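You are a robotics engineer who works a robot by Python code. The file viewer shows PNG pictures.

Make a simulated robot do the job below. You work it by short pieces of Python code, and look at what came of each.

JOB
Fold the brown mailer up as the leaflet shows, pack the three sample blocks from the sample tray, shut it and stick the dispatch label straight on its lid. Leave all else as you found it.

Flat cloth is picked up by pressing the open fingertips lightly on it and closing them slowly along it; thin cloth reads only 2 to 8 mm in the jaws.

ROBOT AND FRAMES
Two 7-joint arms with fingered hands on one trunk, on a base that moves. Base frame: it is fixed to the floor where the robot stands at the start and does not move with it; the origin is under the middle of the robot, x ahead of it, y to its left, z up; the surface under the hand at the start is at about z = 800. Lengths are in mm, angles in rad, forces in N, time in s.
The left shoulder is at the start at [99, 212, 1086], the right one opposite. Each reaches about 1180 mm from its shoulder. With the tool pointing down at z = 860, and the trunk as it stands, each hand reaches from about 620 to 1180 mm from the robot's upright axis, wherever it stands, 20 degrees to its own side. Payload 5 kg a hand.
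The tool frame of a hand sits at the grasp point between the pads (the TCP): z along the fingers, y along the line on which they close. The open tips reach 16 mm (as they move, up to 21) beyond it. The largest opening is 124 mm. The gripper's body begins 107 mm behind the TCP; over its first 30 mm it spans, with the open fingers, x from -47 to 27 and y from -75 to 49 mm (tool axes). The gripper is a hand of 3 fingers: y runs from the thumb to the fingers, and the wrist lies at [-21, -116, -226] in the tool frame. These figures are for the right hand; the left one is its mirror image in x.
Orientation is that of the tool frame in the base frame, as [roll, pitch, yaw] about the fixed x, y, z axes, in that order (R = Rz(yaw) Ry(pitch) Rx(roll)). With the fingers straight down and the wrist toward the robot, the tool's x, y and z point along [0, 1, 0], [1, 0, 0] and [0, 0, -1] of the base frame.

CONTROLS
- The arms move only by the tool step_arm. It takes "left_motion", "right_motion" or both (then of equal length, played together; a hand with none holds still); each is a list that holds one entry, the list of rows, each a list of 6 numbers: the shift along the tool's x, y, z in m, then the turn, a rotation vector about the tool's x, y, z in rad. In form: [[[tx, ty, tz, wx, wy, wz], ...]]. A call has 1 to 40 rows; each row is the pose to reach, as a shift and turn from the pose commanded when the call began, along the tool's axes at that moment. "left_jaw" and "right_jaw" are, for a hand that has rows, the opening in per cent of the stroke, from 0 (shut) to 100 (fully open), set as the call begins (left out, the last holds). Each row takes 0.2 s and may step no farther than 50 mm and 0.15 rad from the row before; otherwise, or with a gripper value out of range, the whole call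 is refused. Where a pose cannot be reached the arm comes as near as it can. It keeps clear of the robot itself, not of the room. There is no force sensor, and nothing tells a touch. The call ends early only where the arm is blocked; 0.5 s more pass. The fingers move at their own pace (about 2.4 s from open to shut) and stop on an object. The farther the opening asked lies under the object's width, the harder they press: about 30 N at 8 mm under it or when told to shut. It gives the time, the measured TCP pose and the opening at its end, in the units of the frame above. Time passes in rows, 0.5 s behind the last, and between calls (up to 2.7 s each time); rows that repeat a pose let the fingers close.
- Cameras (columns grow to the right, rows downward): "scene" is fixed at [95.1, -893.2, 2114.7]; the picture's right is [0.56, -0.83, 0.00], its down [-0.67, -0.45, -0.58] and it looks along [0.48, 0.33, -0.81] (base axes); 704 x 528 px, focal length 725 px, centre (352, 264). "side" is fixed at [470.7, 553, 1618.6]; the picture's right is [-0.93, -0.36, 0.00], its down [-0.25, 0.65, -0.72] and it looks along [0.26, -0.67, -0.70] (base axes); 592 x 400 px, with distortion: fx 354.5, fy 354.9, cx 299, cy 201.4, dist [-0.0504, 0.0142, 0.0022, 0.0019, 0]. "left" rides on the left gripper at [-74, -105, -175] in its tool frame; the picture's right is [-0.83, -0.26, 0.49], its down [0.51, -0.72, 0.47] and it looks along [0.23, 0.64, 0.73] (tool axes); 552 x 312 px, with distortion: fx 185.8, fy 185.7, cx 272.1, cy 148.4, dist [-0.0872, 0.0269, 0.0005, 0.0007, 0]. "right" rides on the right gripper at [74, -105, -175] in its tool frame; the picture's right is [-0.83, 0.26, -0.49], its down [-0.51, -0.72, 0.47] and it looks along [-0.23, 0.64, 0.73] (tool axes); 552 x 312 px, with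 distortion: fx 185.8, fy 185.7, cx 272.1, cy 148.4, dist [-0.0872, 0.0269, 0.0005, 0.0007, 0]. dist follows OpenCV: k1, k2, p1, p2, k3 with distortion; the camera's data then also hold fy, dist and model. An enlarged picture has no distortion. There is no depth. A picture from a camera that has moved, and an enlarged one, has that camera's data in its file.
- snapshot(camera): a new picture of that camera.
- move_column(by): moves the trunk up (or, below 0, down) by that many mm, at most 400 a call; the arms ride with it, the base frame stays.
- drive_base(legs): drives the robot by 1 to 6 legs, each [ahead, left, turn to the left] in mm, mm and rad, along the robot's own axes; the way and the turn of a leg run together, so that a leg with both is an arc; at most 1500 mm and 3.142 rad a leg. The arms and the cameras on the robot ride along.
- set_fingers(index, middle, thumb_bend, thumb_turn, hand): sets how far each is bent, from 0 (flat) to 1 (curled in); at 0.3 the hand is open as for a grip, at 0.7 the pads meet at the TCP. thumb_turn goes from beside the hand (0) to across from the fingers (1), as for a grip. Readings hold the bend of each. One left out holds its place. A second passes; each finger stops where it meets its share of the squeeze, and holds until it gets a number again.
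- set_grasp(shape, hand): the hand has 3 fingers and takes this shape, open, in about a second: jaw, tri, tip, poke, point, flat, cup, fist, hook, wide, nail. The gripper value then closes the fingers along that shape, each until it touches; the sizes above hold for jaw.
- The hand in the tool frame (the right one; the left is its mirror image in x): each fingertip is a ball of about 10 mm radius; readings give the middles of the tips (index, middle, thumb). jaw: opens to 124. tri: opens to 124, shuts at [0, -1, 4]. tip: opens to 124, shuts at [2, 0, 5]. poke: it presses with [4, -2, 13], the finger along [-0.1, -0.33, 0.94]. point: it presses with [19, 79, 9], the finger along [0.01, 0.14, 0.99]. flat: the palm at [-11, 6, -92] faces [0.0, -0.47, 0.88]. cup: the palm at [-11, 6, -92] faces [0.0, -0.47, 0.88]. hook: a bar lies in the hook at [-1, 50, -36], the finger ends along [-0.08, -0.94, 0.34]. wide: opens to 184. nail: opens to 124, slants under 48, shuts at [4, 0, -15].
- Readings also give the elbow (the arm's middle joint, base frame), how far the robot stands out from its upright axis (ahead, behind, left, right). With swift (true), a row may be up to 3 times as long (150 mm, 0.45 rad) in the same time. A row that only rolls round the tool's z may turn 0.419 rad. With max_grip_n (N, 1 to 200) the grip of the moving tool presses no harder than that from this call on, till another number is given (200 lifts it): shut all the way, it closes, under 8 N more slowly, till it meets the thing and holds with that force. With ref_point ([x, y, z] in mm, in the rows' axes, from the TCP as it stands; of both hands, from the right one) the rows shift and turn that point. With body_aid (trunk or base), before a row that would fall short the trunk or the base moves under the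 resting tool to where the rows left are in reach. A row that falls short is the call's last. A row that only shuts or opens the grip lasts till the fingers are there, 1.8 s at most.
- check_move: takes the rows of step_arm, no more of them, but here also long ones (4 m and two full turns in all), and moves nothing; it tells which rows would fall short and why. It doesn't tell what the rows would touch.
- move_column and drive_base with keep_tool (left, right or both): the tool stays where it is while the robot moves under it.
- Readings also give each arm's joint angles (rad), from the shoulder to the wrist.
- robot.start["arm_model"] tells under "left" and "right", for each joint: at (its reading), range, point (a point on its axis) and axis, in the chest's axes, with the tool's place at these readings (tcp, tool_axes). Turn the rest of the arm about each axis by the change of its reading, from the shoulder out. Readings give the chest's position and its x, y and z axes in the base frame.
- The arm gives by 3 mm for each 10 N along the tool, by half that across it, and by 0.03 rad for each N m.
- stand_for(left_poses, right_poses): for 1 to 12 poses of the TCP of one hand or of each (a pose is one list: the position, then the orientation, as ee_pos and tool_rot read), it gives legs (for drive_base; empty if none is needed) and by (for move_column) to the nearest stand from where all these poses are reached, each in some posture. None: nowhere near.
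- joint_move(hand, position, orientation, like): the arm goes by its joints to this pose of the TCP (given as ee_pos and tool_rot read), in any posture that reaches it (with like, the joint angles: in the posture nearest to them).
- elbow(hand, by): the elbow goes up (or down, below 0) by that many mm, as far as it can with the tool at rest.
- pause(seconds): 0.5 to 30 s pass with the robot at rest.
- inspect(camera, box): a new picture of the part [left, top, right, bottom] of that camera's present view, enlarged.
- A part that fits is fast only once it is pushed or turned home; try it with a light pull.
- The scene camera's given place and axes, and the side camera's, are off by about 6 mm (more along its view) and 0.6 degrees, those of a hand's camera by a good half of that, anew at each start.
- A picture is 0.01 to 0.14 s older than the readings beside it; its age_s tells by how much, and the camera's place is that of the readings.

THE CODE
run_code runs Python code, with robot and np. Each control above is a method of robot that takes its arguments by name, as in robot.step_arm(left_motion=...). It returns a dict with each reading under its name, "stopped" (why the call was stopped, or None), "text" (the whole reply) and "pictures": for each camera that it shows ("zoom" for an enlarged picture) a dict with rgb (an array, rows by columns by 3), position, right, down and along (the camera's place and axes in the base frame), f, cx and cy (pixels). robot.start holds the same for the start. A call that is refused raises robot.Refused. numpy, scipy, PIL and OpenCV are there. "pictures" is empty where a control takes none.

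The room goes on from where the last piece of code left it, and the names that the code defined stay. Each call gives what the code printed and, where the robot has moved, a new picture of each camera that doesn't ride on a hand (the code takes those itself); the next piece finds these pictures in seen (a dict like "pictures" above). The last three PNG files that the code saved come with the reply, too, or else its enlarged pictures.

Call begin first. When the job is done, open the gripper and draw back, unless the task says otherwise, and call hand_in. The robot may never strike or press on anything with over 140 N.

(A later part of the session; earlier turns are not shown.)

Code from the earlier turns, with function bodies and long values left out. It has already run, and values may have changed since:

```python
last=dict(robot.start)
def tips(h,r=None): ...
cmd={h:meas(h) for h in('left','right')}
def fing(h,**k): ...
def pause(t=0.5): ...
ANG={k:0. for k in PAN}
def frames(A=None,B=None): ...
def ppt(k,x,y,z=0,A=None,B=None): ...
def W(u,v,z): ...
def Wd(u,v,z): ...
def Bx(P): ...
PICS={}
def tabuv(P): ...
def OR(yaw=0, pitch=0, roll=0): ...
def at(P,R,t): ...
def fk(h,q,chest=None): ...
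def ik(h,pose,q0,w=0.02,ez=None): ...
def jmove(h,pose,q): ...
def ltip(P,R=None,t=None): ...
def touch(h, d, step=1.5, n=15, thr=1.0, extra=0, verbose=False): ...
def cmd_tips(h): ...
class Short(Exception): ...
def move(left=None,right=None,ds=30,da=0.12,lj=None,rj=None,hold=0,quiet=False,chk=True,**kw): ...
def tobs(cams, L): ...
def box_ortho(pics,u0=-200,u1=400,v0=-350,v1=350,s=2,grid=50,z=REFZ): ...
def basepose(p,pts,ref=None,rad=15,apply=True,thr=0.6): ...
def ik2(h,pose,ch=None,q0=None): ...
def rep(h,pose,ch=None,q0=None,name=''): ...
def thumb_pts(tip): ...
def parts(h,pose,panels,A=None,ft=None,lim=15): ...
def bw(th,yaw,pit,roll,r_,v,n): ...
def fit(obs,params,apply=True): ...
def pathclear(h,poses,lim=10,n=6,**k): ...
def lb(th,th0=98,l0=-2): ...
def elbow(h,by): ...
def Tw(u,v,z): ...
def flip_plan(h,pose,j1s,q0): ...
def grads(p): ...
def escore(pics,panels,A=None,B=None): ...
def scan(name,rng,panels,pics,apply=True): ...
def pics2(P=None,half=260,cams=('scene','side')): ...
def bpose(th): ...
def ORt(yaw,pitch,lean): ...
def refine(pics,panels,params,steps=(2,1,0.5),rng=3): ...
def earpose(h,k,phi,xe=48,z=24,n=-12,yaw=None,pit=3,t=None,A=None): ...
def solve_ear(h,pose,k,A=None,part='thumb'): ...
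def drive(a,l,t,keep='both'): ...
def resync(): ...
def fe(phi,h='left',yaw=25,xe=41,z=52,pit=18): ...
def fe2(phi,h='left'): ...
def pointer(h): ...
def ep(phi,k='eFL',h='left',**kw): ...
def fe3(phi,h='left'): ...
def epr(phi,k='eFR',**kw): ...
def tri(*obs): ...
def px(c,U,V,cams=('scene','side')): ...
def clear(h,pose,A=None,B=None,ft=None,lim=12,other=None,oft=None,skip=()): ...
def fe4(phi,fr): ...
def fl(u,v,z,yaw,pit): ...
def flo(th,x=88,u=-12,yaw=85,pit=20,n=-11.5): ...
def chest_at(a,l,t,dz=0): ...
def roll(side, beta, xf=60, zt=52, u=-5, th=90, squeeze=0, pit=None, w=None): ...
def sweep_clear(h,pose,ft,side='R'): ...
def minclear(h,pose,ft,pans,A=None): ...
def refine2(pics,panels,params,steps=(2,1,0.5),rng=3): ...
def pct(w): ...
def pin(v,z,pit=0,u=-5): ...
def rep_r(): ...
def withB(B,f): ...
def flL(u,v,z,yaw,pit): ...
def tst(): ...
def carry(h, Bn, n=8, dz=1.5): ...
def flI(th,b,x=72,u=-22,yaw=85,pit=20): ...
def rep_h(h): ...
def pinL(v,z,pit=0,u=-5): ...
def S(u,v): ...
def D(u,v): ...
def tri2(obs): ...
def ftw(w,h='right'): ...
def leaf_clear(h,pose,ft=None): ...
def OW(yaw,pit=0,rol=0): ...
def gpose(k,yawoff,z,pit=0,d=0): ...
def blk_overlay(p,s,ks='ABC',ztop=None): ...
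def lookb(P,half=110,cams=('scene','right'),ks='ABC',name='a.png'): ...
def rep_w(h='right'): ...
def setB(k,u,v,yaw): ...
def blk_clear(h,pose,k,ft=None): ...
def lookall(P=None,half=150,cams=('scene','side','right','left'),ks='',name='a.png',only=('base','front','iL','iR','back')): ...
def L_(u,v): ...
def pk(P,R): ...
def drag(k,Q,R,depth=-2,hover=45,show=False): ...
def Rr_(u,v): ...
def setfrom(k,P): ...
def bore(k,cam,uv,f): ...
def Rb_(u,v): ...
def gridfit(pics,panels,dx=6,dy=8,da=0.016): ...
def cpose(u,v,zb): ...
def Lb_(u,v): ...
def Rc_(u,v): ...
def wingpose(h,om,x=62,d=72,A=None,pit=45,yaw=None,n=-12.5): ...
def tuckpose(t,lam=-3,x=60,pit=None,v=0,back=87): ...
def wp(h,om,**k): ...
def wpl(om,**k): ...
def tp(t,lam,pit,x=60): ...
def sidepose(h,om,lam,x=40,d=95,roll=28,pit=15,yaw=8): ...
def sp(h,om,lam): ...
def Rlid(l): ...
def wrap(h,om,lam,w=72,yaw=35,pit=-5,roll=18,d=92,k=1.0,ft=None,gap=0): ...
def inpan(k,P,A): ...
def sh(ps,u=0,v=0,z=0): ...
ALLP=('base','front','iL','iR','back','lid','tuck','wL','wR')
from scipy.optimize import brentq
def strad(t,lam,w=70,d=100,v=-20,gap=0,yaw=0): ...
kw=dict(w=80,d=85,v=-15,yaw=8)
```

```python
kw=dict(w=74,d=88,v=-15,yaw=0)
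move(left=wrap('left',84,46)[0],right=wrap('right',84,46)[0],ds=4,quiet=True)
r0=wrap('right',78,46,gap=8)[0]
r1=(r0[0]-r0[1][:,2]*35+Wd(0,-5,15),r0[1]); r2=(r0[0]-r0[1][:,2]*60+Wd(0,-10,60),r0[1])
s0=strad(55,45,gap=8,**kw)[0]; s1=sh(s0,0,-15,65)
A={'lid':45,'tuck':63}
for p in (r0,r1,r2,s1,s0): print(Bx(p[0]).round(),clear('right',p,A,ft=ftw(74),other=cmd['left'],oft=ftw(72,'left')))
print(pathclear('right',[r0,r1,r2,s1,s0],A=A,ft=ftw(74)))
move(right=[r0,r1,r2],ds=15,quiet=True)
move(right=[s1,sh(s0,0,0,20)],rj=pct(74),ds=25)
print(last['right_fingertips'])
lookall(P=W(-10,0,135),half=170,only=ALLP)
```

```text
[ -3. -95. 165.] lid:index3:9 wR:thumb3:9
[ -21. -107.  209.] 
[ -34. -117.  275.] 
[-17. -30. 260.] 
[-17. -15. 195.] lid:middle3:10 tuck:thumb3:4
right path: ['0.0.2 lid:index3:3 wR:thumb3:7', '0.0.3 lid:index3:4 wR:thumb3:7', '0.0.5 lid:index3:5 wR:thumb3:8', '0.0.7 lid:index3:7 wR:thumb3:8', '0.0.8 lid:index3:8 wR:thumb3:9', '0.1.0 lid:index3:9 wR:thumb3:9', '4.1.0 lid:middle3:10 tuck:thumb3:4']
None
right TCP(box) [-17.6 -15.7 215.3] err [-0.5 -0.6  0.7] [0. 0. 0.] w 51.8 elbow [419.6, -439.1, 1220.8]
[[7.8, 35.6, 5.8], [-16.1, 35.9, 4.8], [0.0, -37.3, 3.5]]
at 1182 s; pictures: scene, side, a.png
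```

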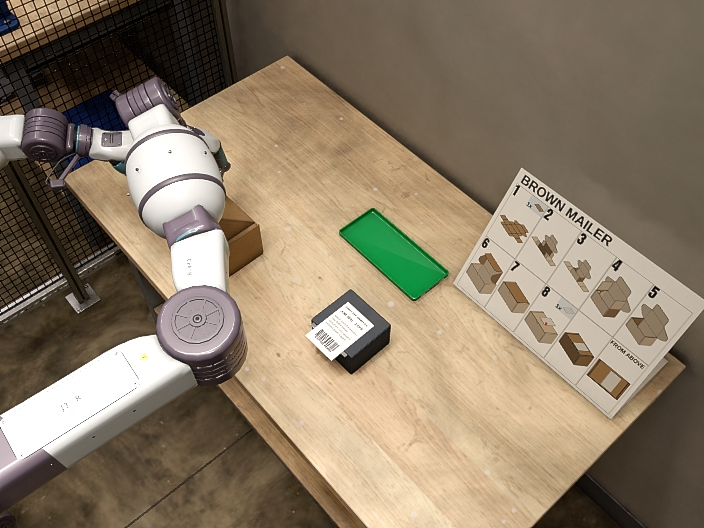

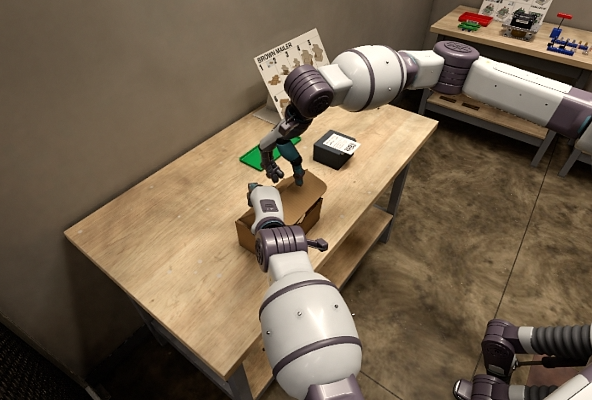

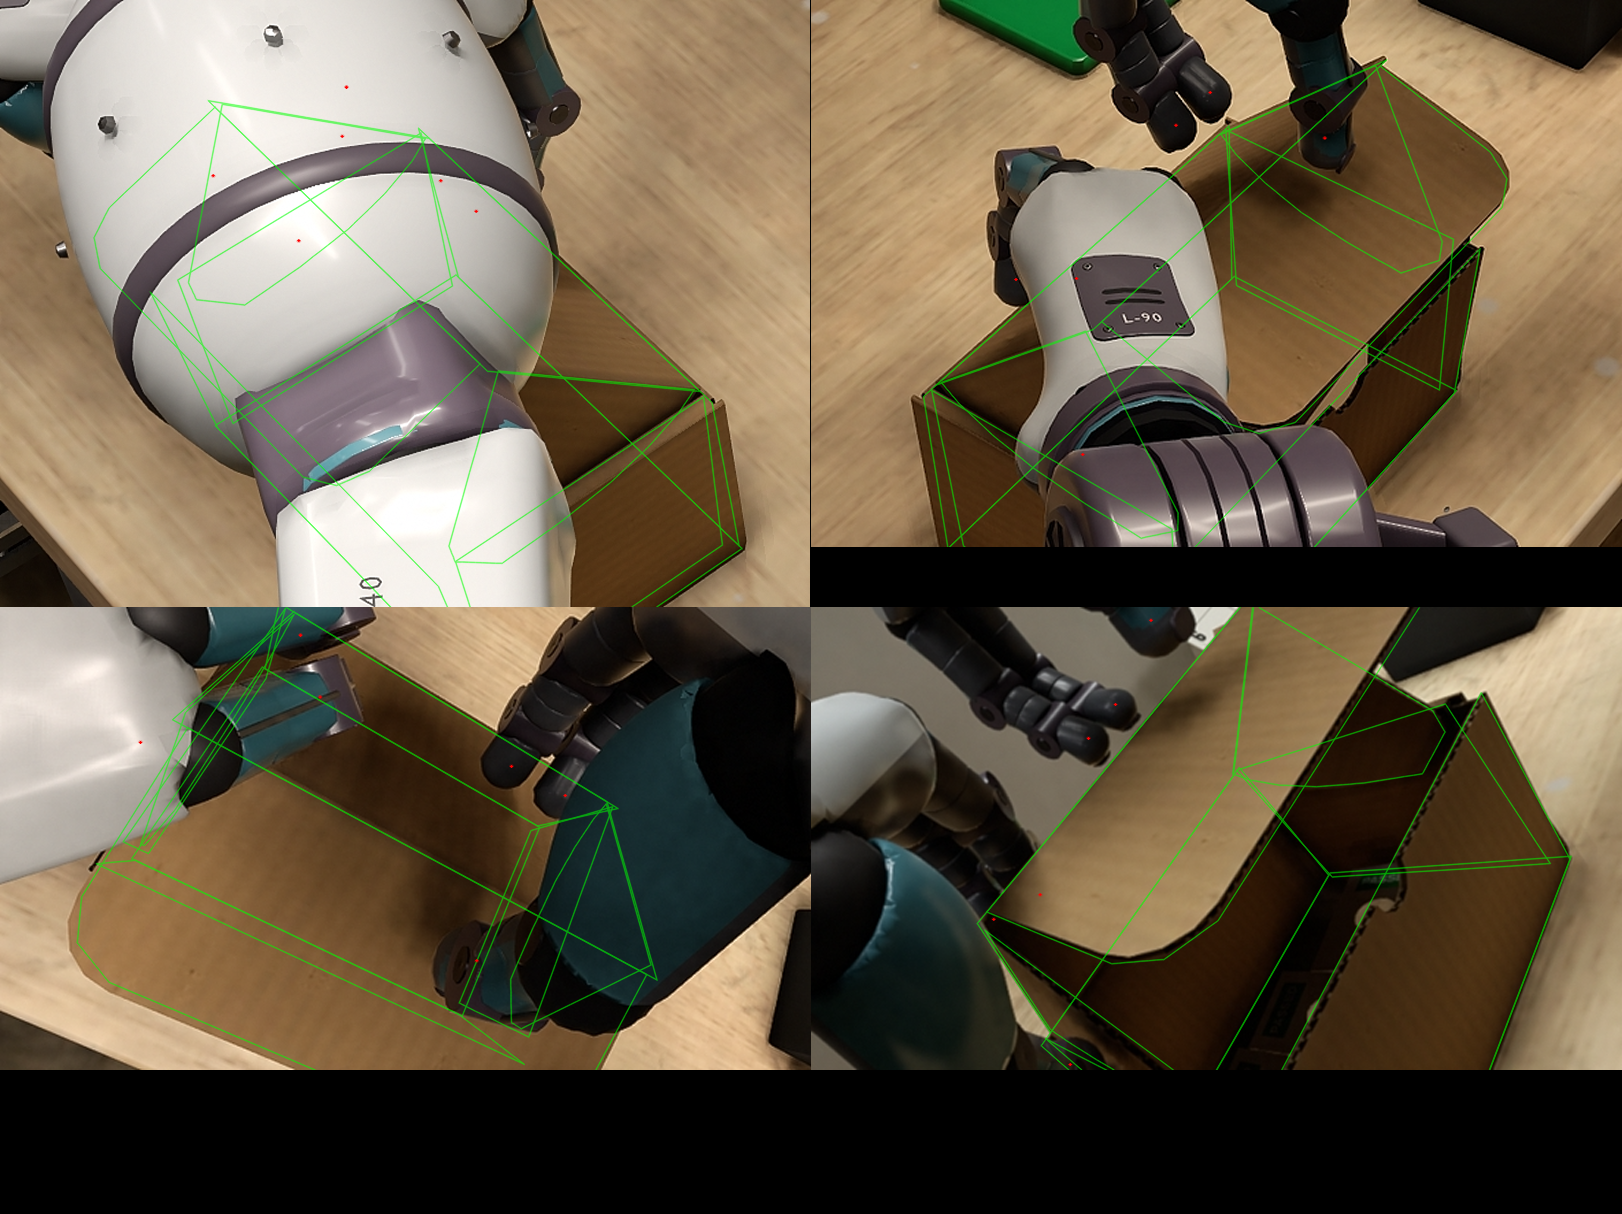

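```python
def strad2(t,lam,x,w=74,v=-15,gap=0):
    ft=ftw(w); A={'back':90.5,'lid':lam,'tuck':t}; P=ppt('tuck',x,v,-11.3,A=A)
    def f(pit):
        ps=at(P,OR(0,pit,0),ft[2]); return inpan('lid',ps[0]+ps[1]@ft[0],A)[2]+11.3+gap
    pit=brentq(f,-30,60); return at(P,OR(0,pit,0),ft[2]),A,ft,pit
seq=[(55,45,62,8),(63,45,62,5),(73,45,59,3),(83,45,55,2),(93,45,51,1),(103,45,47,0)]
for t,l,x,g in seq:
    ps,A,ft,pit=strad2(t,l,x,gap=g); print(t,round(pit),Bx(ps[0]).round(),inpan('lid',ps[0]+ps[1]@ft[0],A).round(),clear('right',ps,A,ft=ft,other=cmd['left'],oft=ftw(72,'left')))
P_=[strad2(t,l,x,gap=g)[0] for t,l,x,g in seq]
move(right=[sh(P_[0],0,0,18),P_[0]],ds=15,quiet=True)
move(right=P_[1:4],ds=4,da=0.04)
ANG.update(tuck=83)
lookall(P=W(-30,0,135),half=170,only=ALLP)
```

```text
55 16 [-55. -15. 208.] [137.  -7. -19.] lid:middle3:10 tuck:thumb3:0
63 20 [-55. -15. 202.] [136.  -7. -16.] lid:middle3:6 tuck:thumb3:0
73 22 [-51. -15. 194.] [128.  -7. -14.] lid:middle3:3 tuck:thumb3:0
83 20 [-43. -15. 186.] [115.  -7. -13.] lid:middle3:2 tuck:thumb3:1
93 16 [-34. -15. 178.] [101.  -7. -12.] lid:middle3:1 tuck:thumb3:1
103 10 [-25. -15. 171.] [ 87.  -7. -11.] lid:middle3:0 tuck:thumb3:0
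right TCP(box) [-43.1 -15.5 186.8] err [-0.  -0.5  0.7] [ 0.  0. -0.] w 53.9 elbow [404.0, -478.2, 1215.5]
at 1186 s; pictures: scene, side, a.png
```

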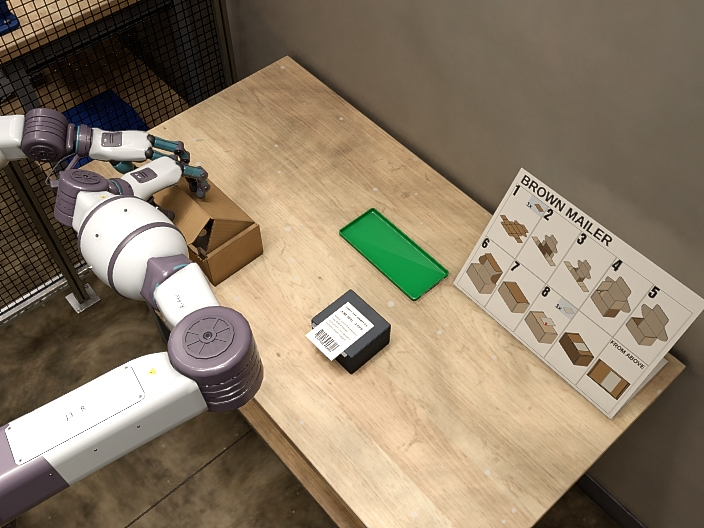

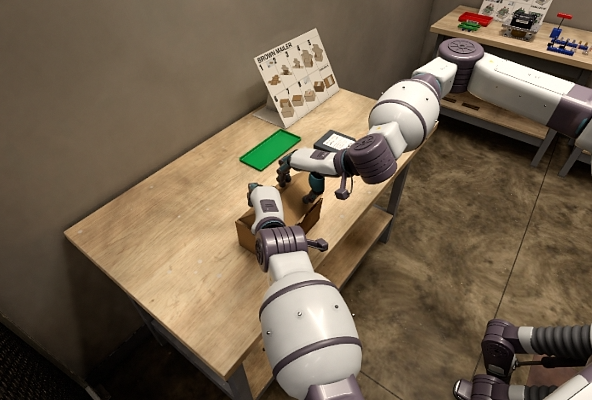

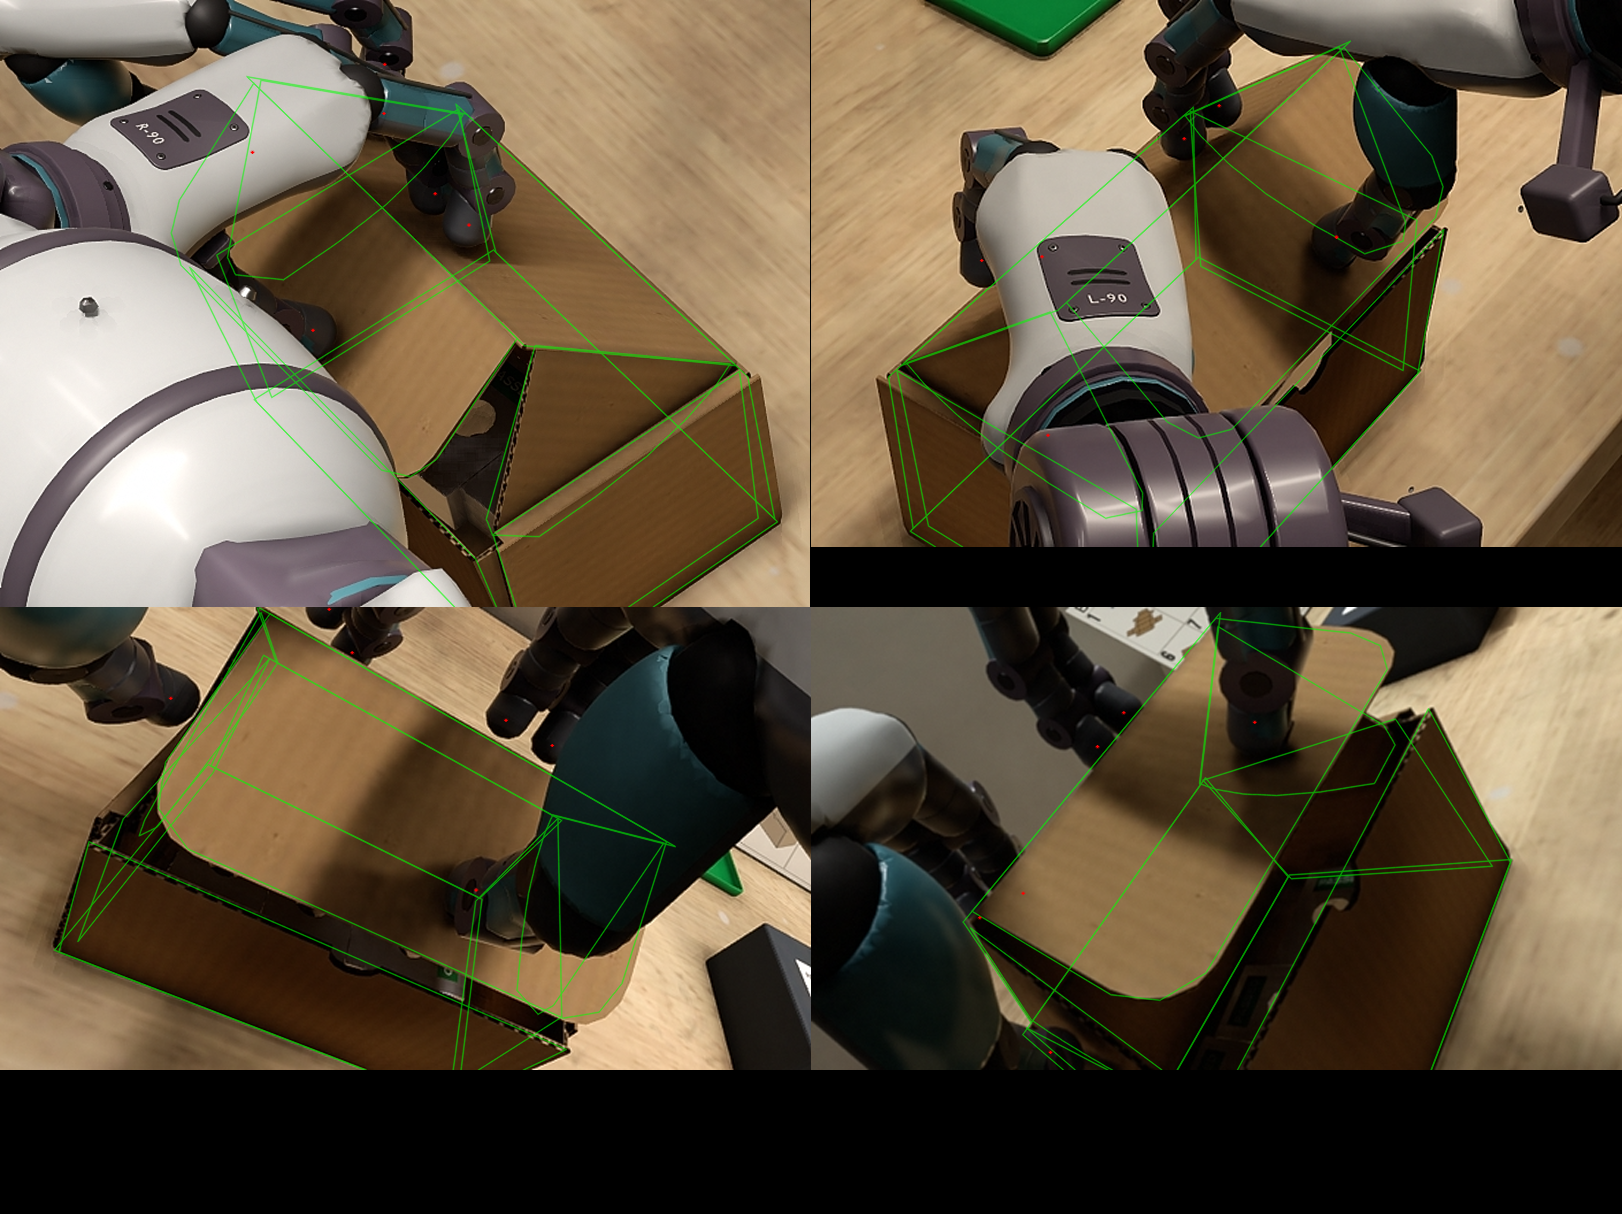

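```python
move(right=P_[4:],ds=4,da=0.04,quiet=True)
move(right=[strad2(t,l,47)[0] for t,l in((103,48),(104,52))],ds=4,da=0.04)
ANG.update(tuck=104,lid=52)
print(last['right_fingertips'])
lookall(P=W(-45,0,125),half=150,only=ALLP)
```

```text
right TCP(box) [-33.1 -15.1 160.9] err [-1.3  0.2  2. ] [-0.  0.  0.] w 52.2 elbow [403.7, -475.2, 1201.5]
[[7.9, 35.2, 5.6], [-15.6, 38.1, 5.1], [0.1, -37.4, 3.6]]
at 1189 s; pictures: scene, side, a.png
```

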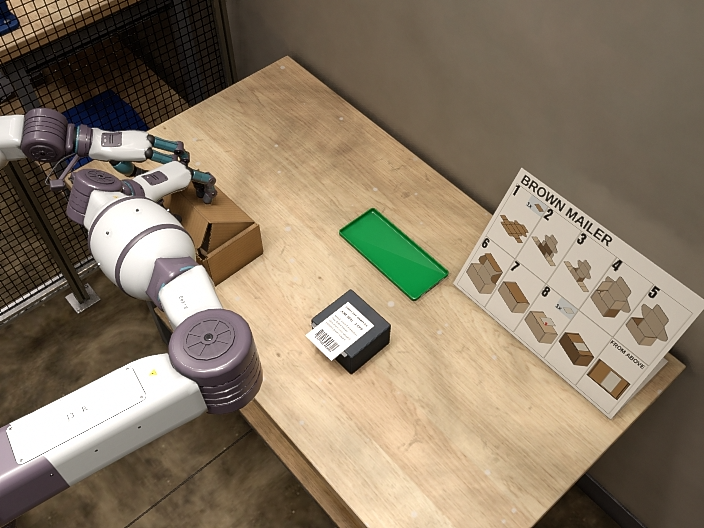

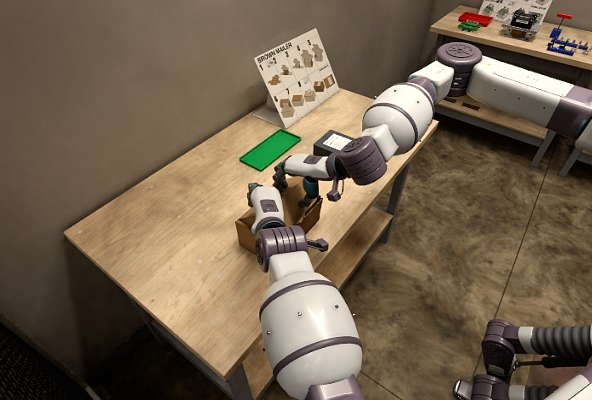

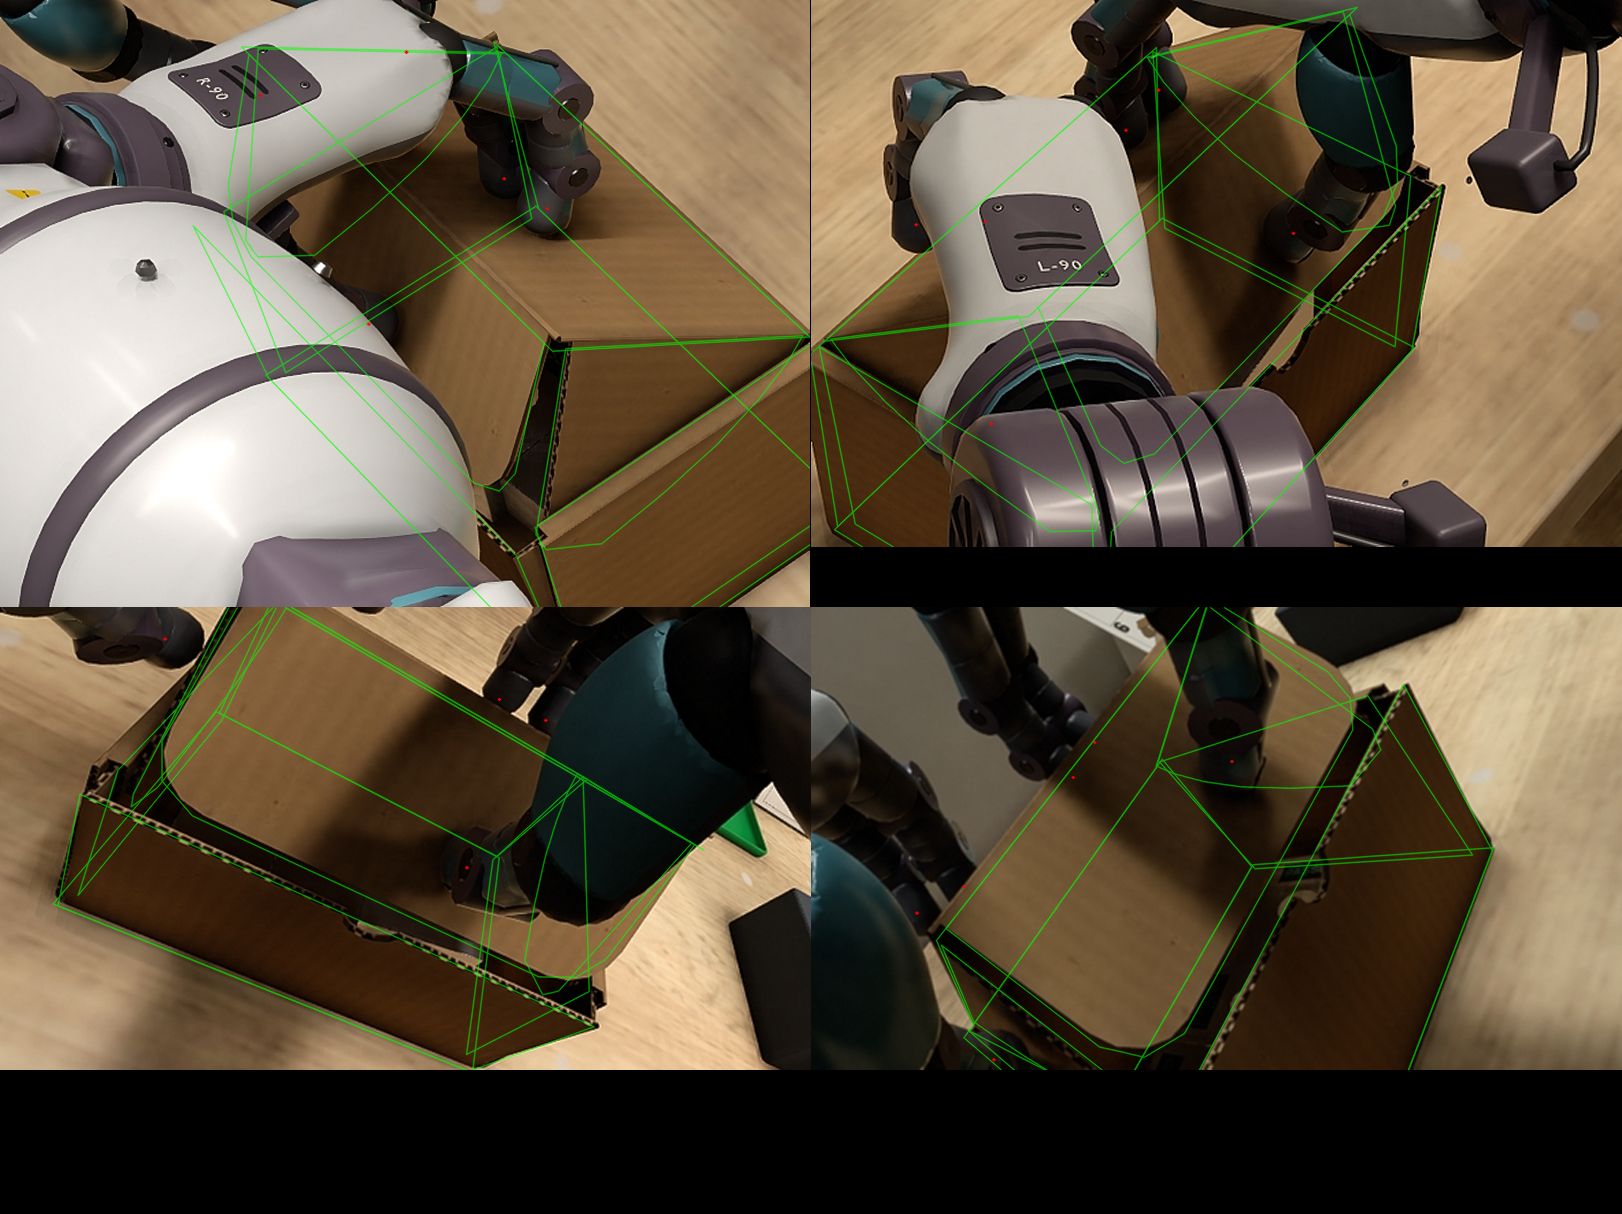

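```python
move(right=[strad2(t,l,46)[0] for t,l in((105.5,54),(105.5,57),(105,60),(103.5,63))],ds=3,da=0.03)
ANG.update(tuck=103,lid=61.5)
print(last['right_fingertips'])
lookall(P=W(-50,0,115),half=150,only=('front','lid','tuck'))
```

```text
right TCP(box) [-40.8 -14.7 141.9] err [-0.6  0.5  2.2] [-0. -0.  0.] w 53.0 elbow [403.9, -472.1, 1184.2]
[[8.4, 37.0, 5.4], [-15.6, 38.1, 5.1], [0.1, -37.4, 3.6]]
at 1191 s; pictures: scene, side, a.png
```

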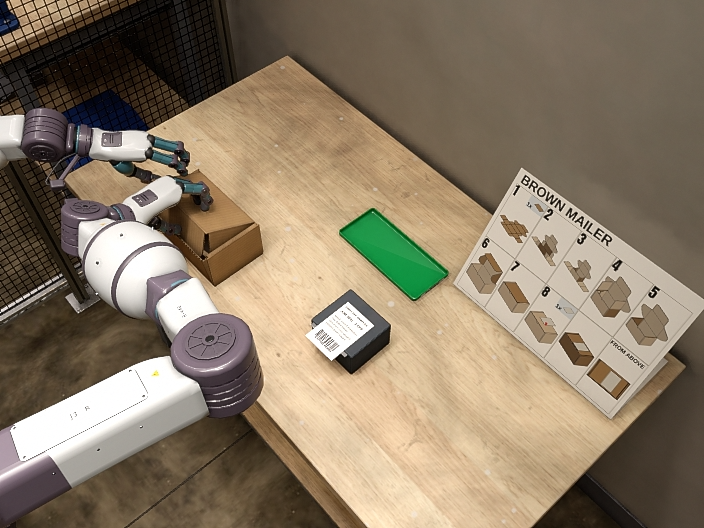

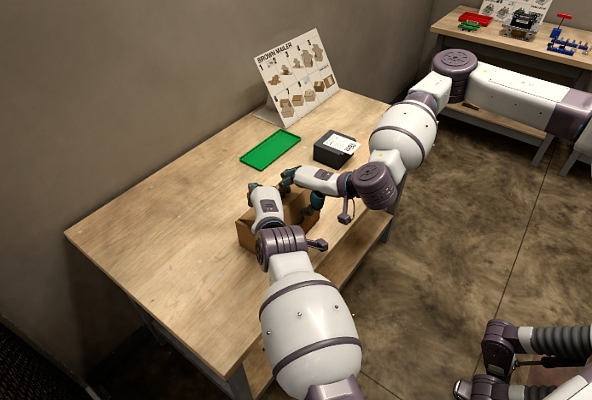

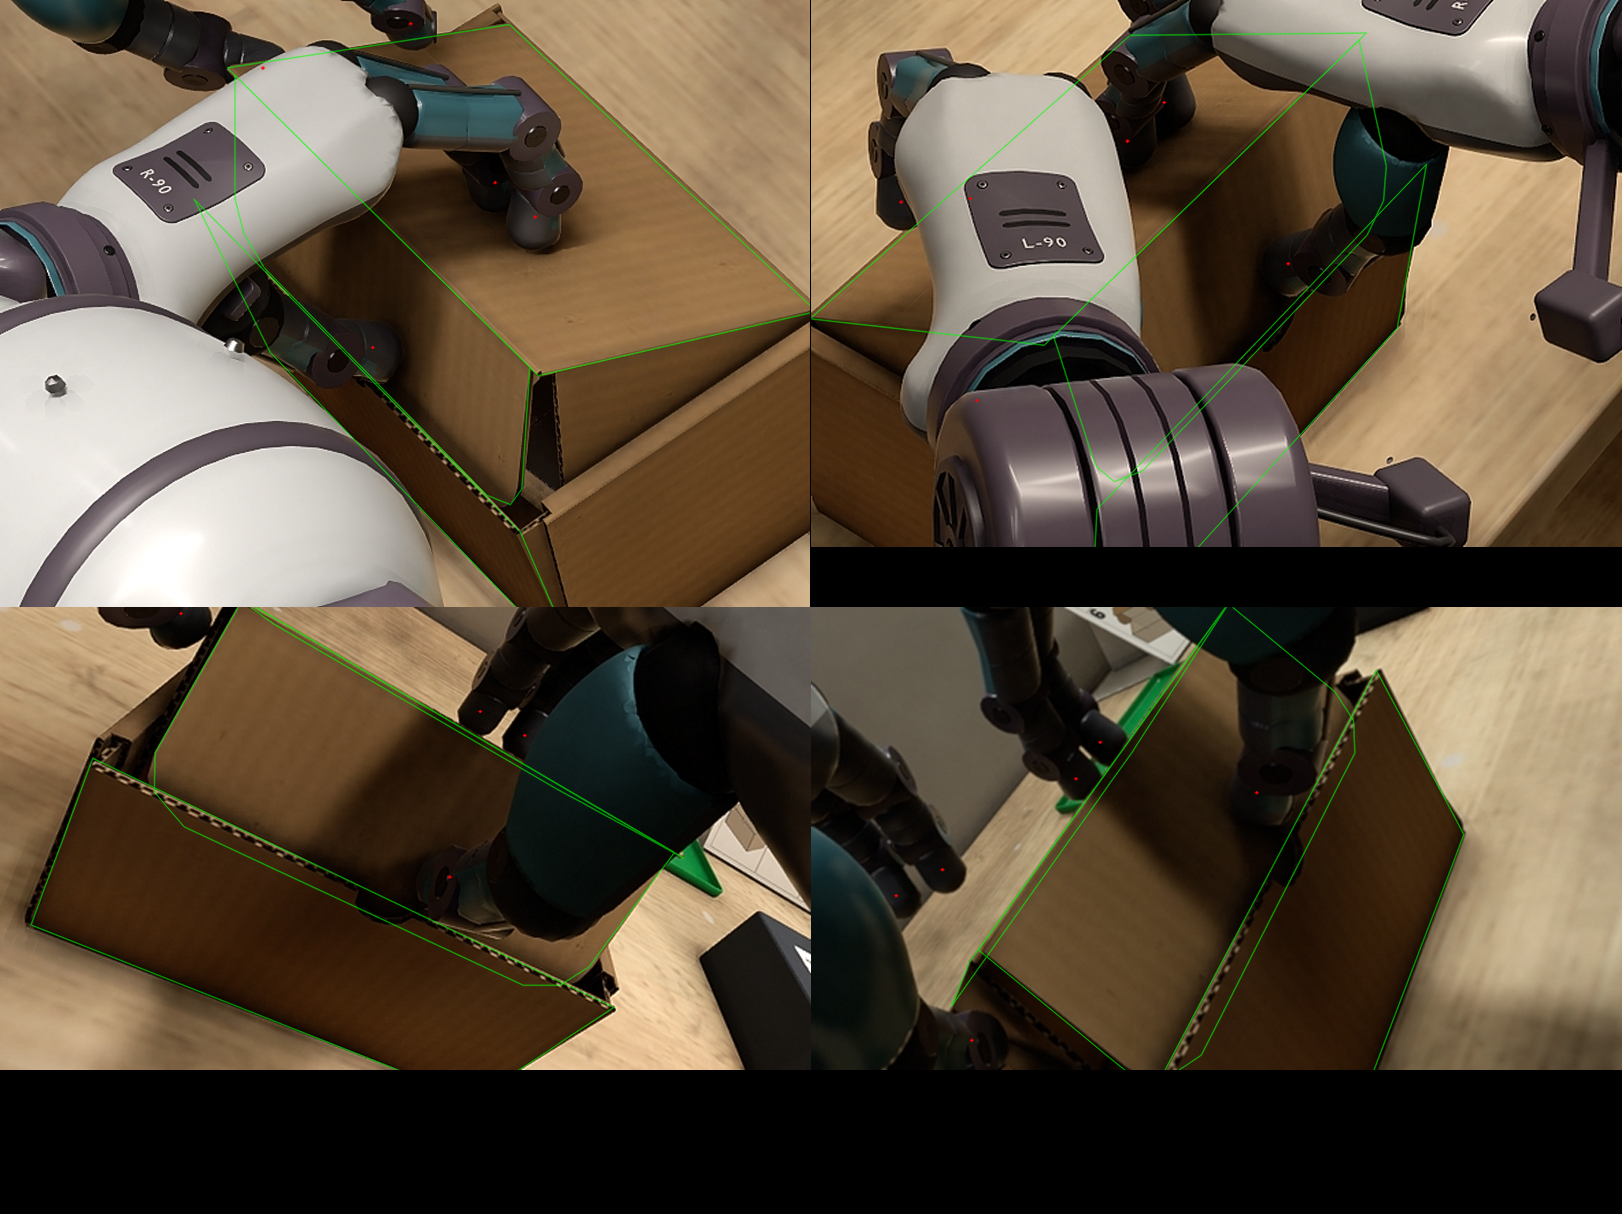

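```python
L0=cmd['left']
move(left=[sh(L0,0,15,20),sh(L0,-30,90,60)],ds=20,quiet=True)
def lidp(lam,d,pit=12,v=-15,ft=ftw(74),gap=0,yaw=0):
    A={'back':90.5,'lid':lam}; return at(ppt('lid',d,v+8,-11.3-gap,A=A),OR(yaw,pit,0),ft[0])
d0=inpan('lid',cmd['right'][0]+cmd['right'][1]@ftw(74)[0],{'back':90.5,'lid':63})[0]; print(d0)
move(right=lidp(63,d0),ds=4,da=0.05,quiet=True)
fing('right',thumb_bend=0.3)
print(last['right_fingertips'],Bx(tips('right')).round())
move(right=[lidp(l,d) for l,d in((68,d0+2),(74,d0+5),(80,d0+8))],ds=4,da=0.05)
ANG.update(tuck=95,lid=79)
print(last['right_fingertips'])
lookall(P=W(-20,0,100),half=170,only=('front','lid','base'))
```

```text
85.1285763817402
[[8.3, 36.5, 5.6], [-15.7, 36.7, 4.5], [-6.1, -69.5, 2.8]] [[  -5.   -6.  153.]
 [  -5.  -30.  154.]
 [-109.  -20.  133.]]
right TCP(box) [-60.  -15.8 128.9] err [ 0.8 -1.1  1.3] [-0. -0.  0.] w 94.0 elbow [405.5, -478.5, 1186.3]
[[8.3, 36.5, 5.6], [-16.6, 38.0, 4.9], [-6.1, -72.2, 2.3]]
at 1198 s; pictures: scene, side, a.png
```

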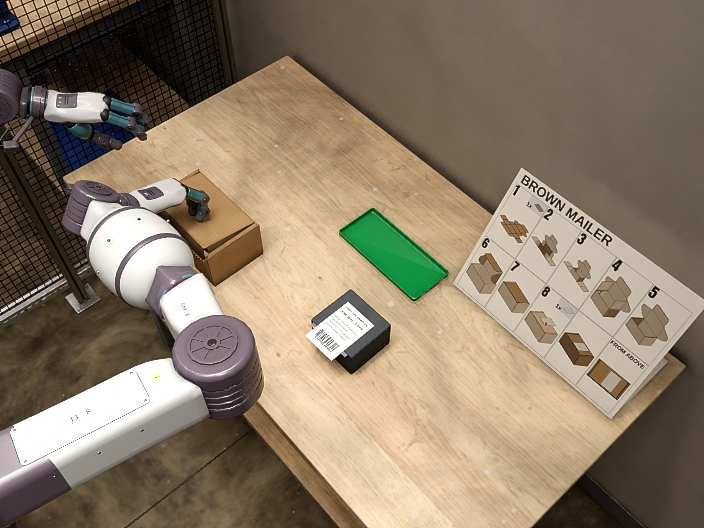

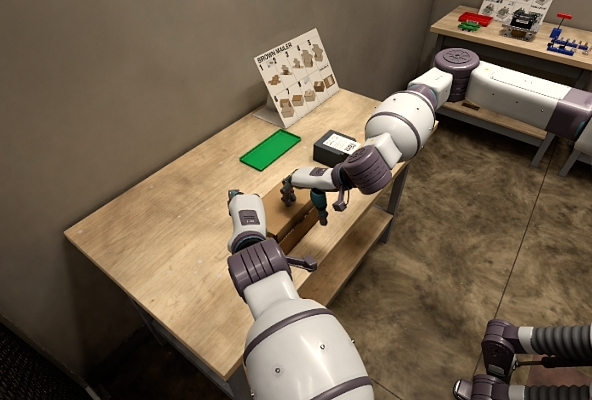

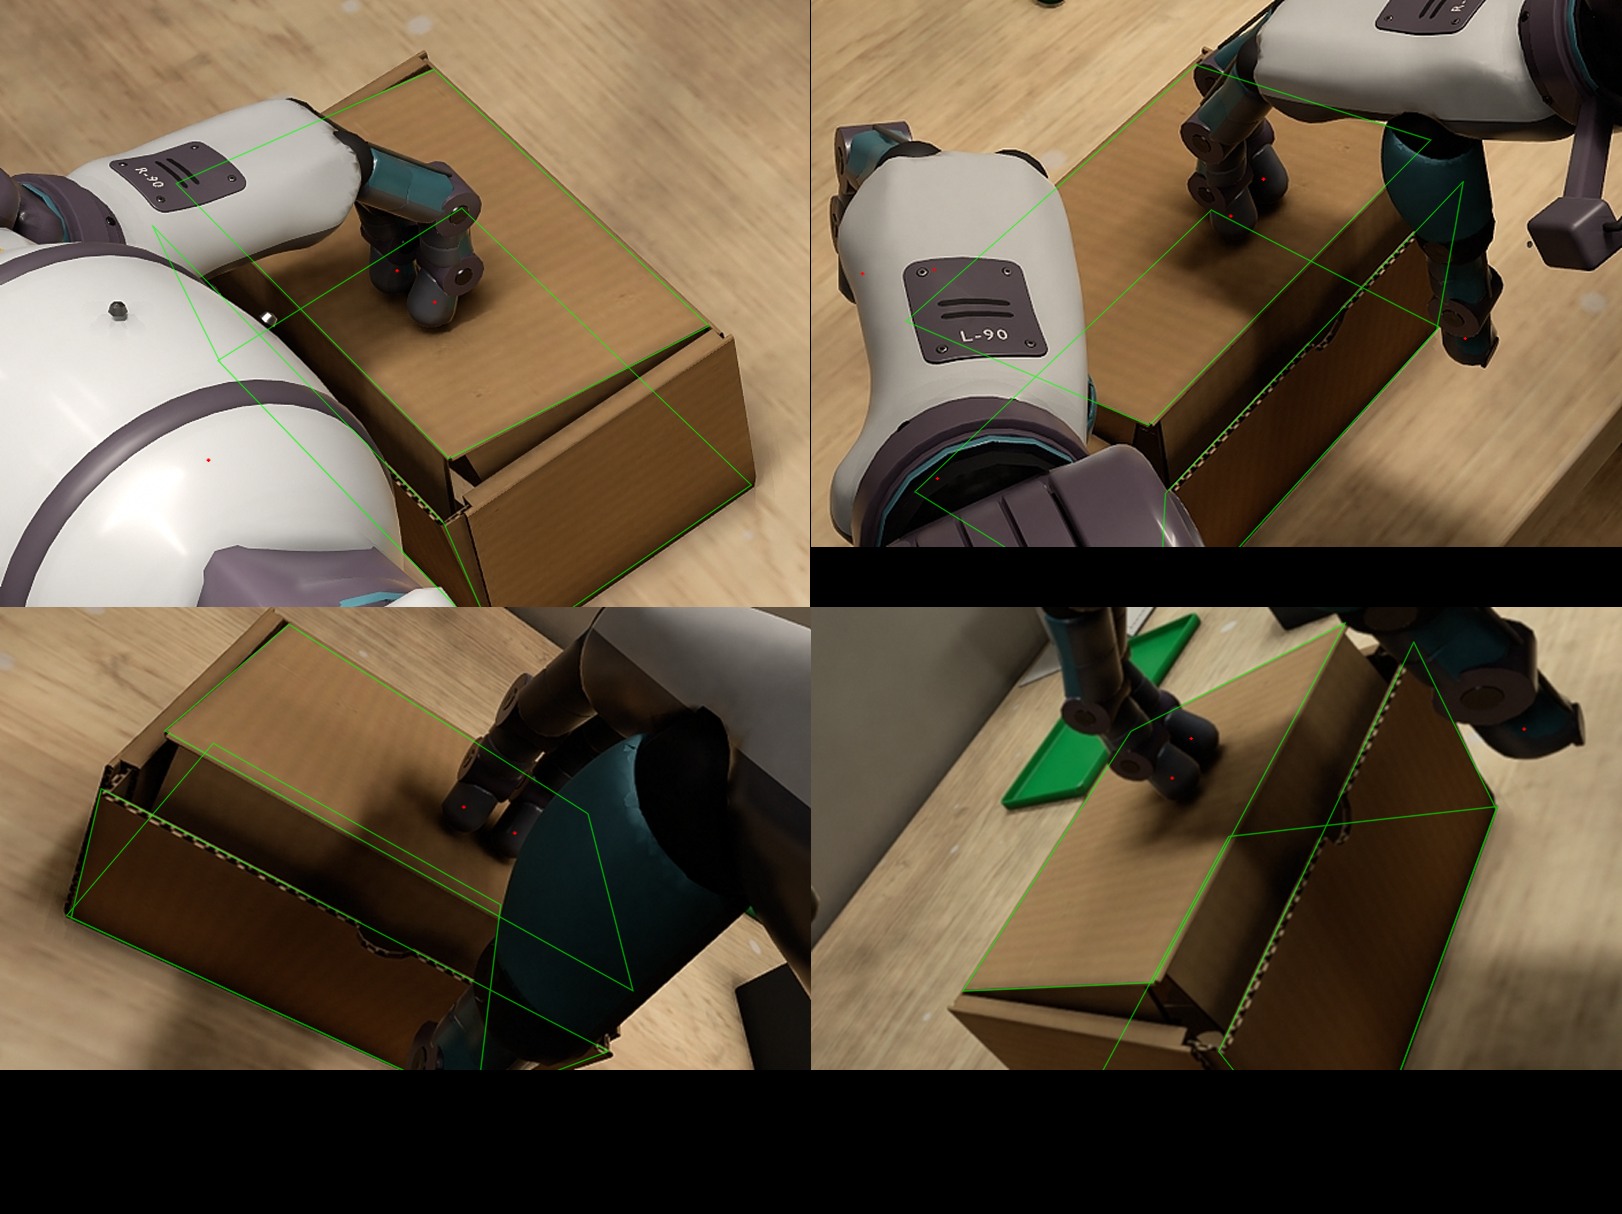

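```python
move(right=[lidp(l,d) for l,d in((85,d0+10),(88,d0+10),(90.7,d0+10))],ds=2.5,da=0.05)
ANG.update(tuck=88,lid=89.5)
print(last['right_fingertips'],Bx(tips('right')).round(1))
lookall(P=W(-20,0,90),half=170,only=('front','lid'))
```

```text
right TCP(box) [-65.  -14.9 111.7] err [ 1.3 -0.3  1.3] [ 0. -0.  0.] w 94.0 elbow [405.8, -473.9, 1179.5]
[[8.3, 36.5, 5.6], [-15.6, 35.1, 5.1], [-6.1, -72.2, 2.3]] [[ -28.2   -6.6  113.9]
 [ -29.6  -30.5  114.1]
 [-135.1  -21.2   94.2]]
at 1200 s; pictures: scene, side, a.png
```

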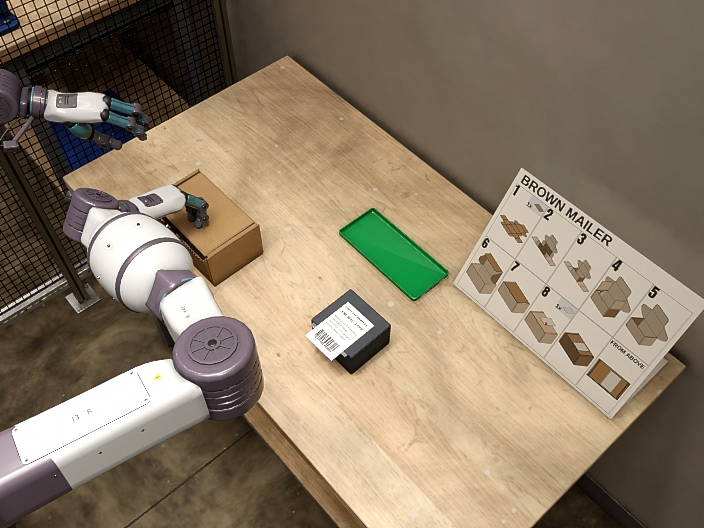

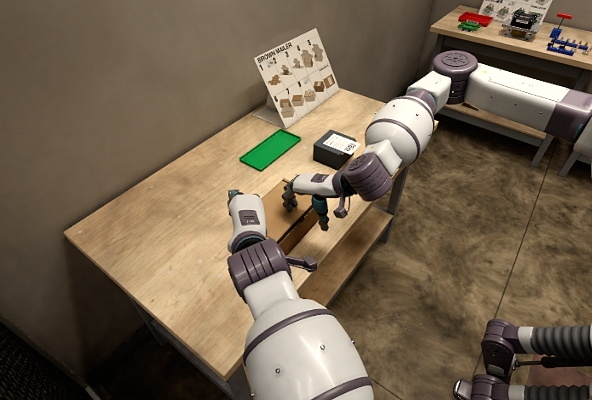

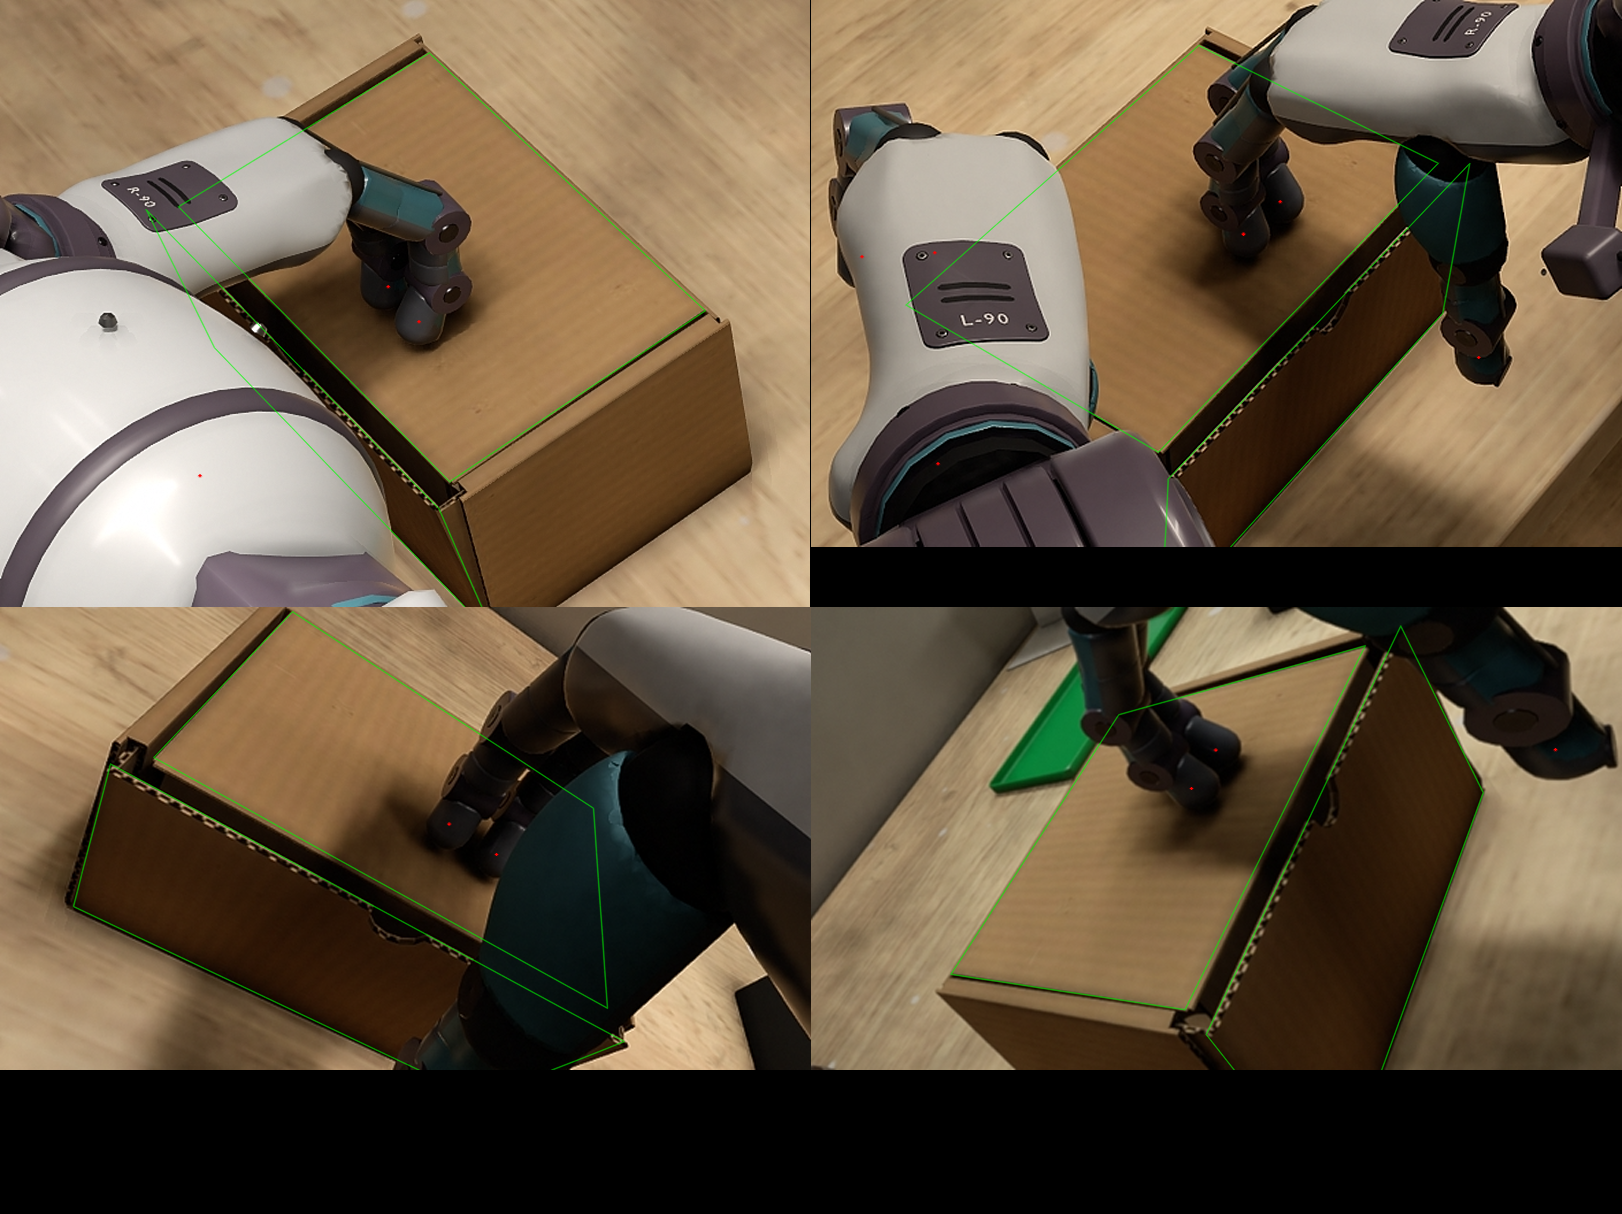

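```python
R0=cmd['right']
move(right=[sh(R0,0,0,12)],ds=2,quiet=True)
move(right=[sh(R0,0,0,45)],ds=6,quiet=True)
pause(2)
lookall(P=W(-20,0,90),half=170,only=('front','lid'))
P4=[PICS[c] for c in('scene','side','right','left')]
print(scan('lid',np.arange(70,95,.5),['lid'],P4,apply=False),scan('front',np.arange(80,93,.5),['front'],P4,apply=False))
```

```text
(90.0, np.float64(2.9)) (90.5, np.float64(1.66))
at 1205 s; pictures: scene, side, a.png
```

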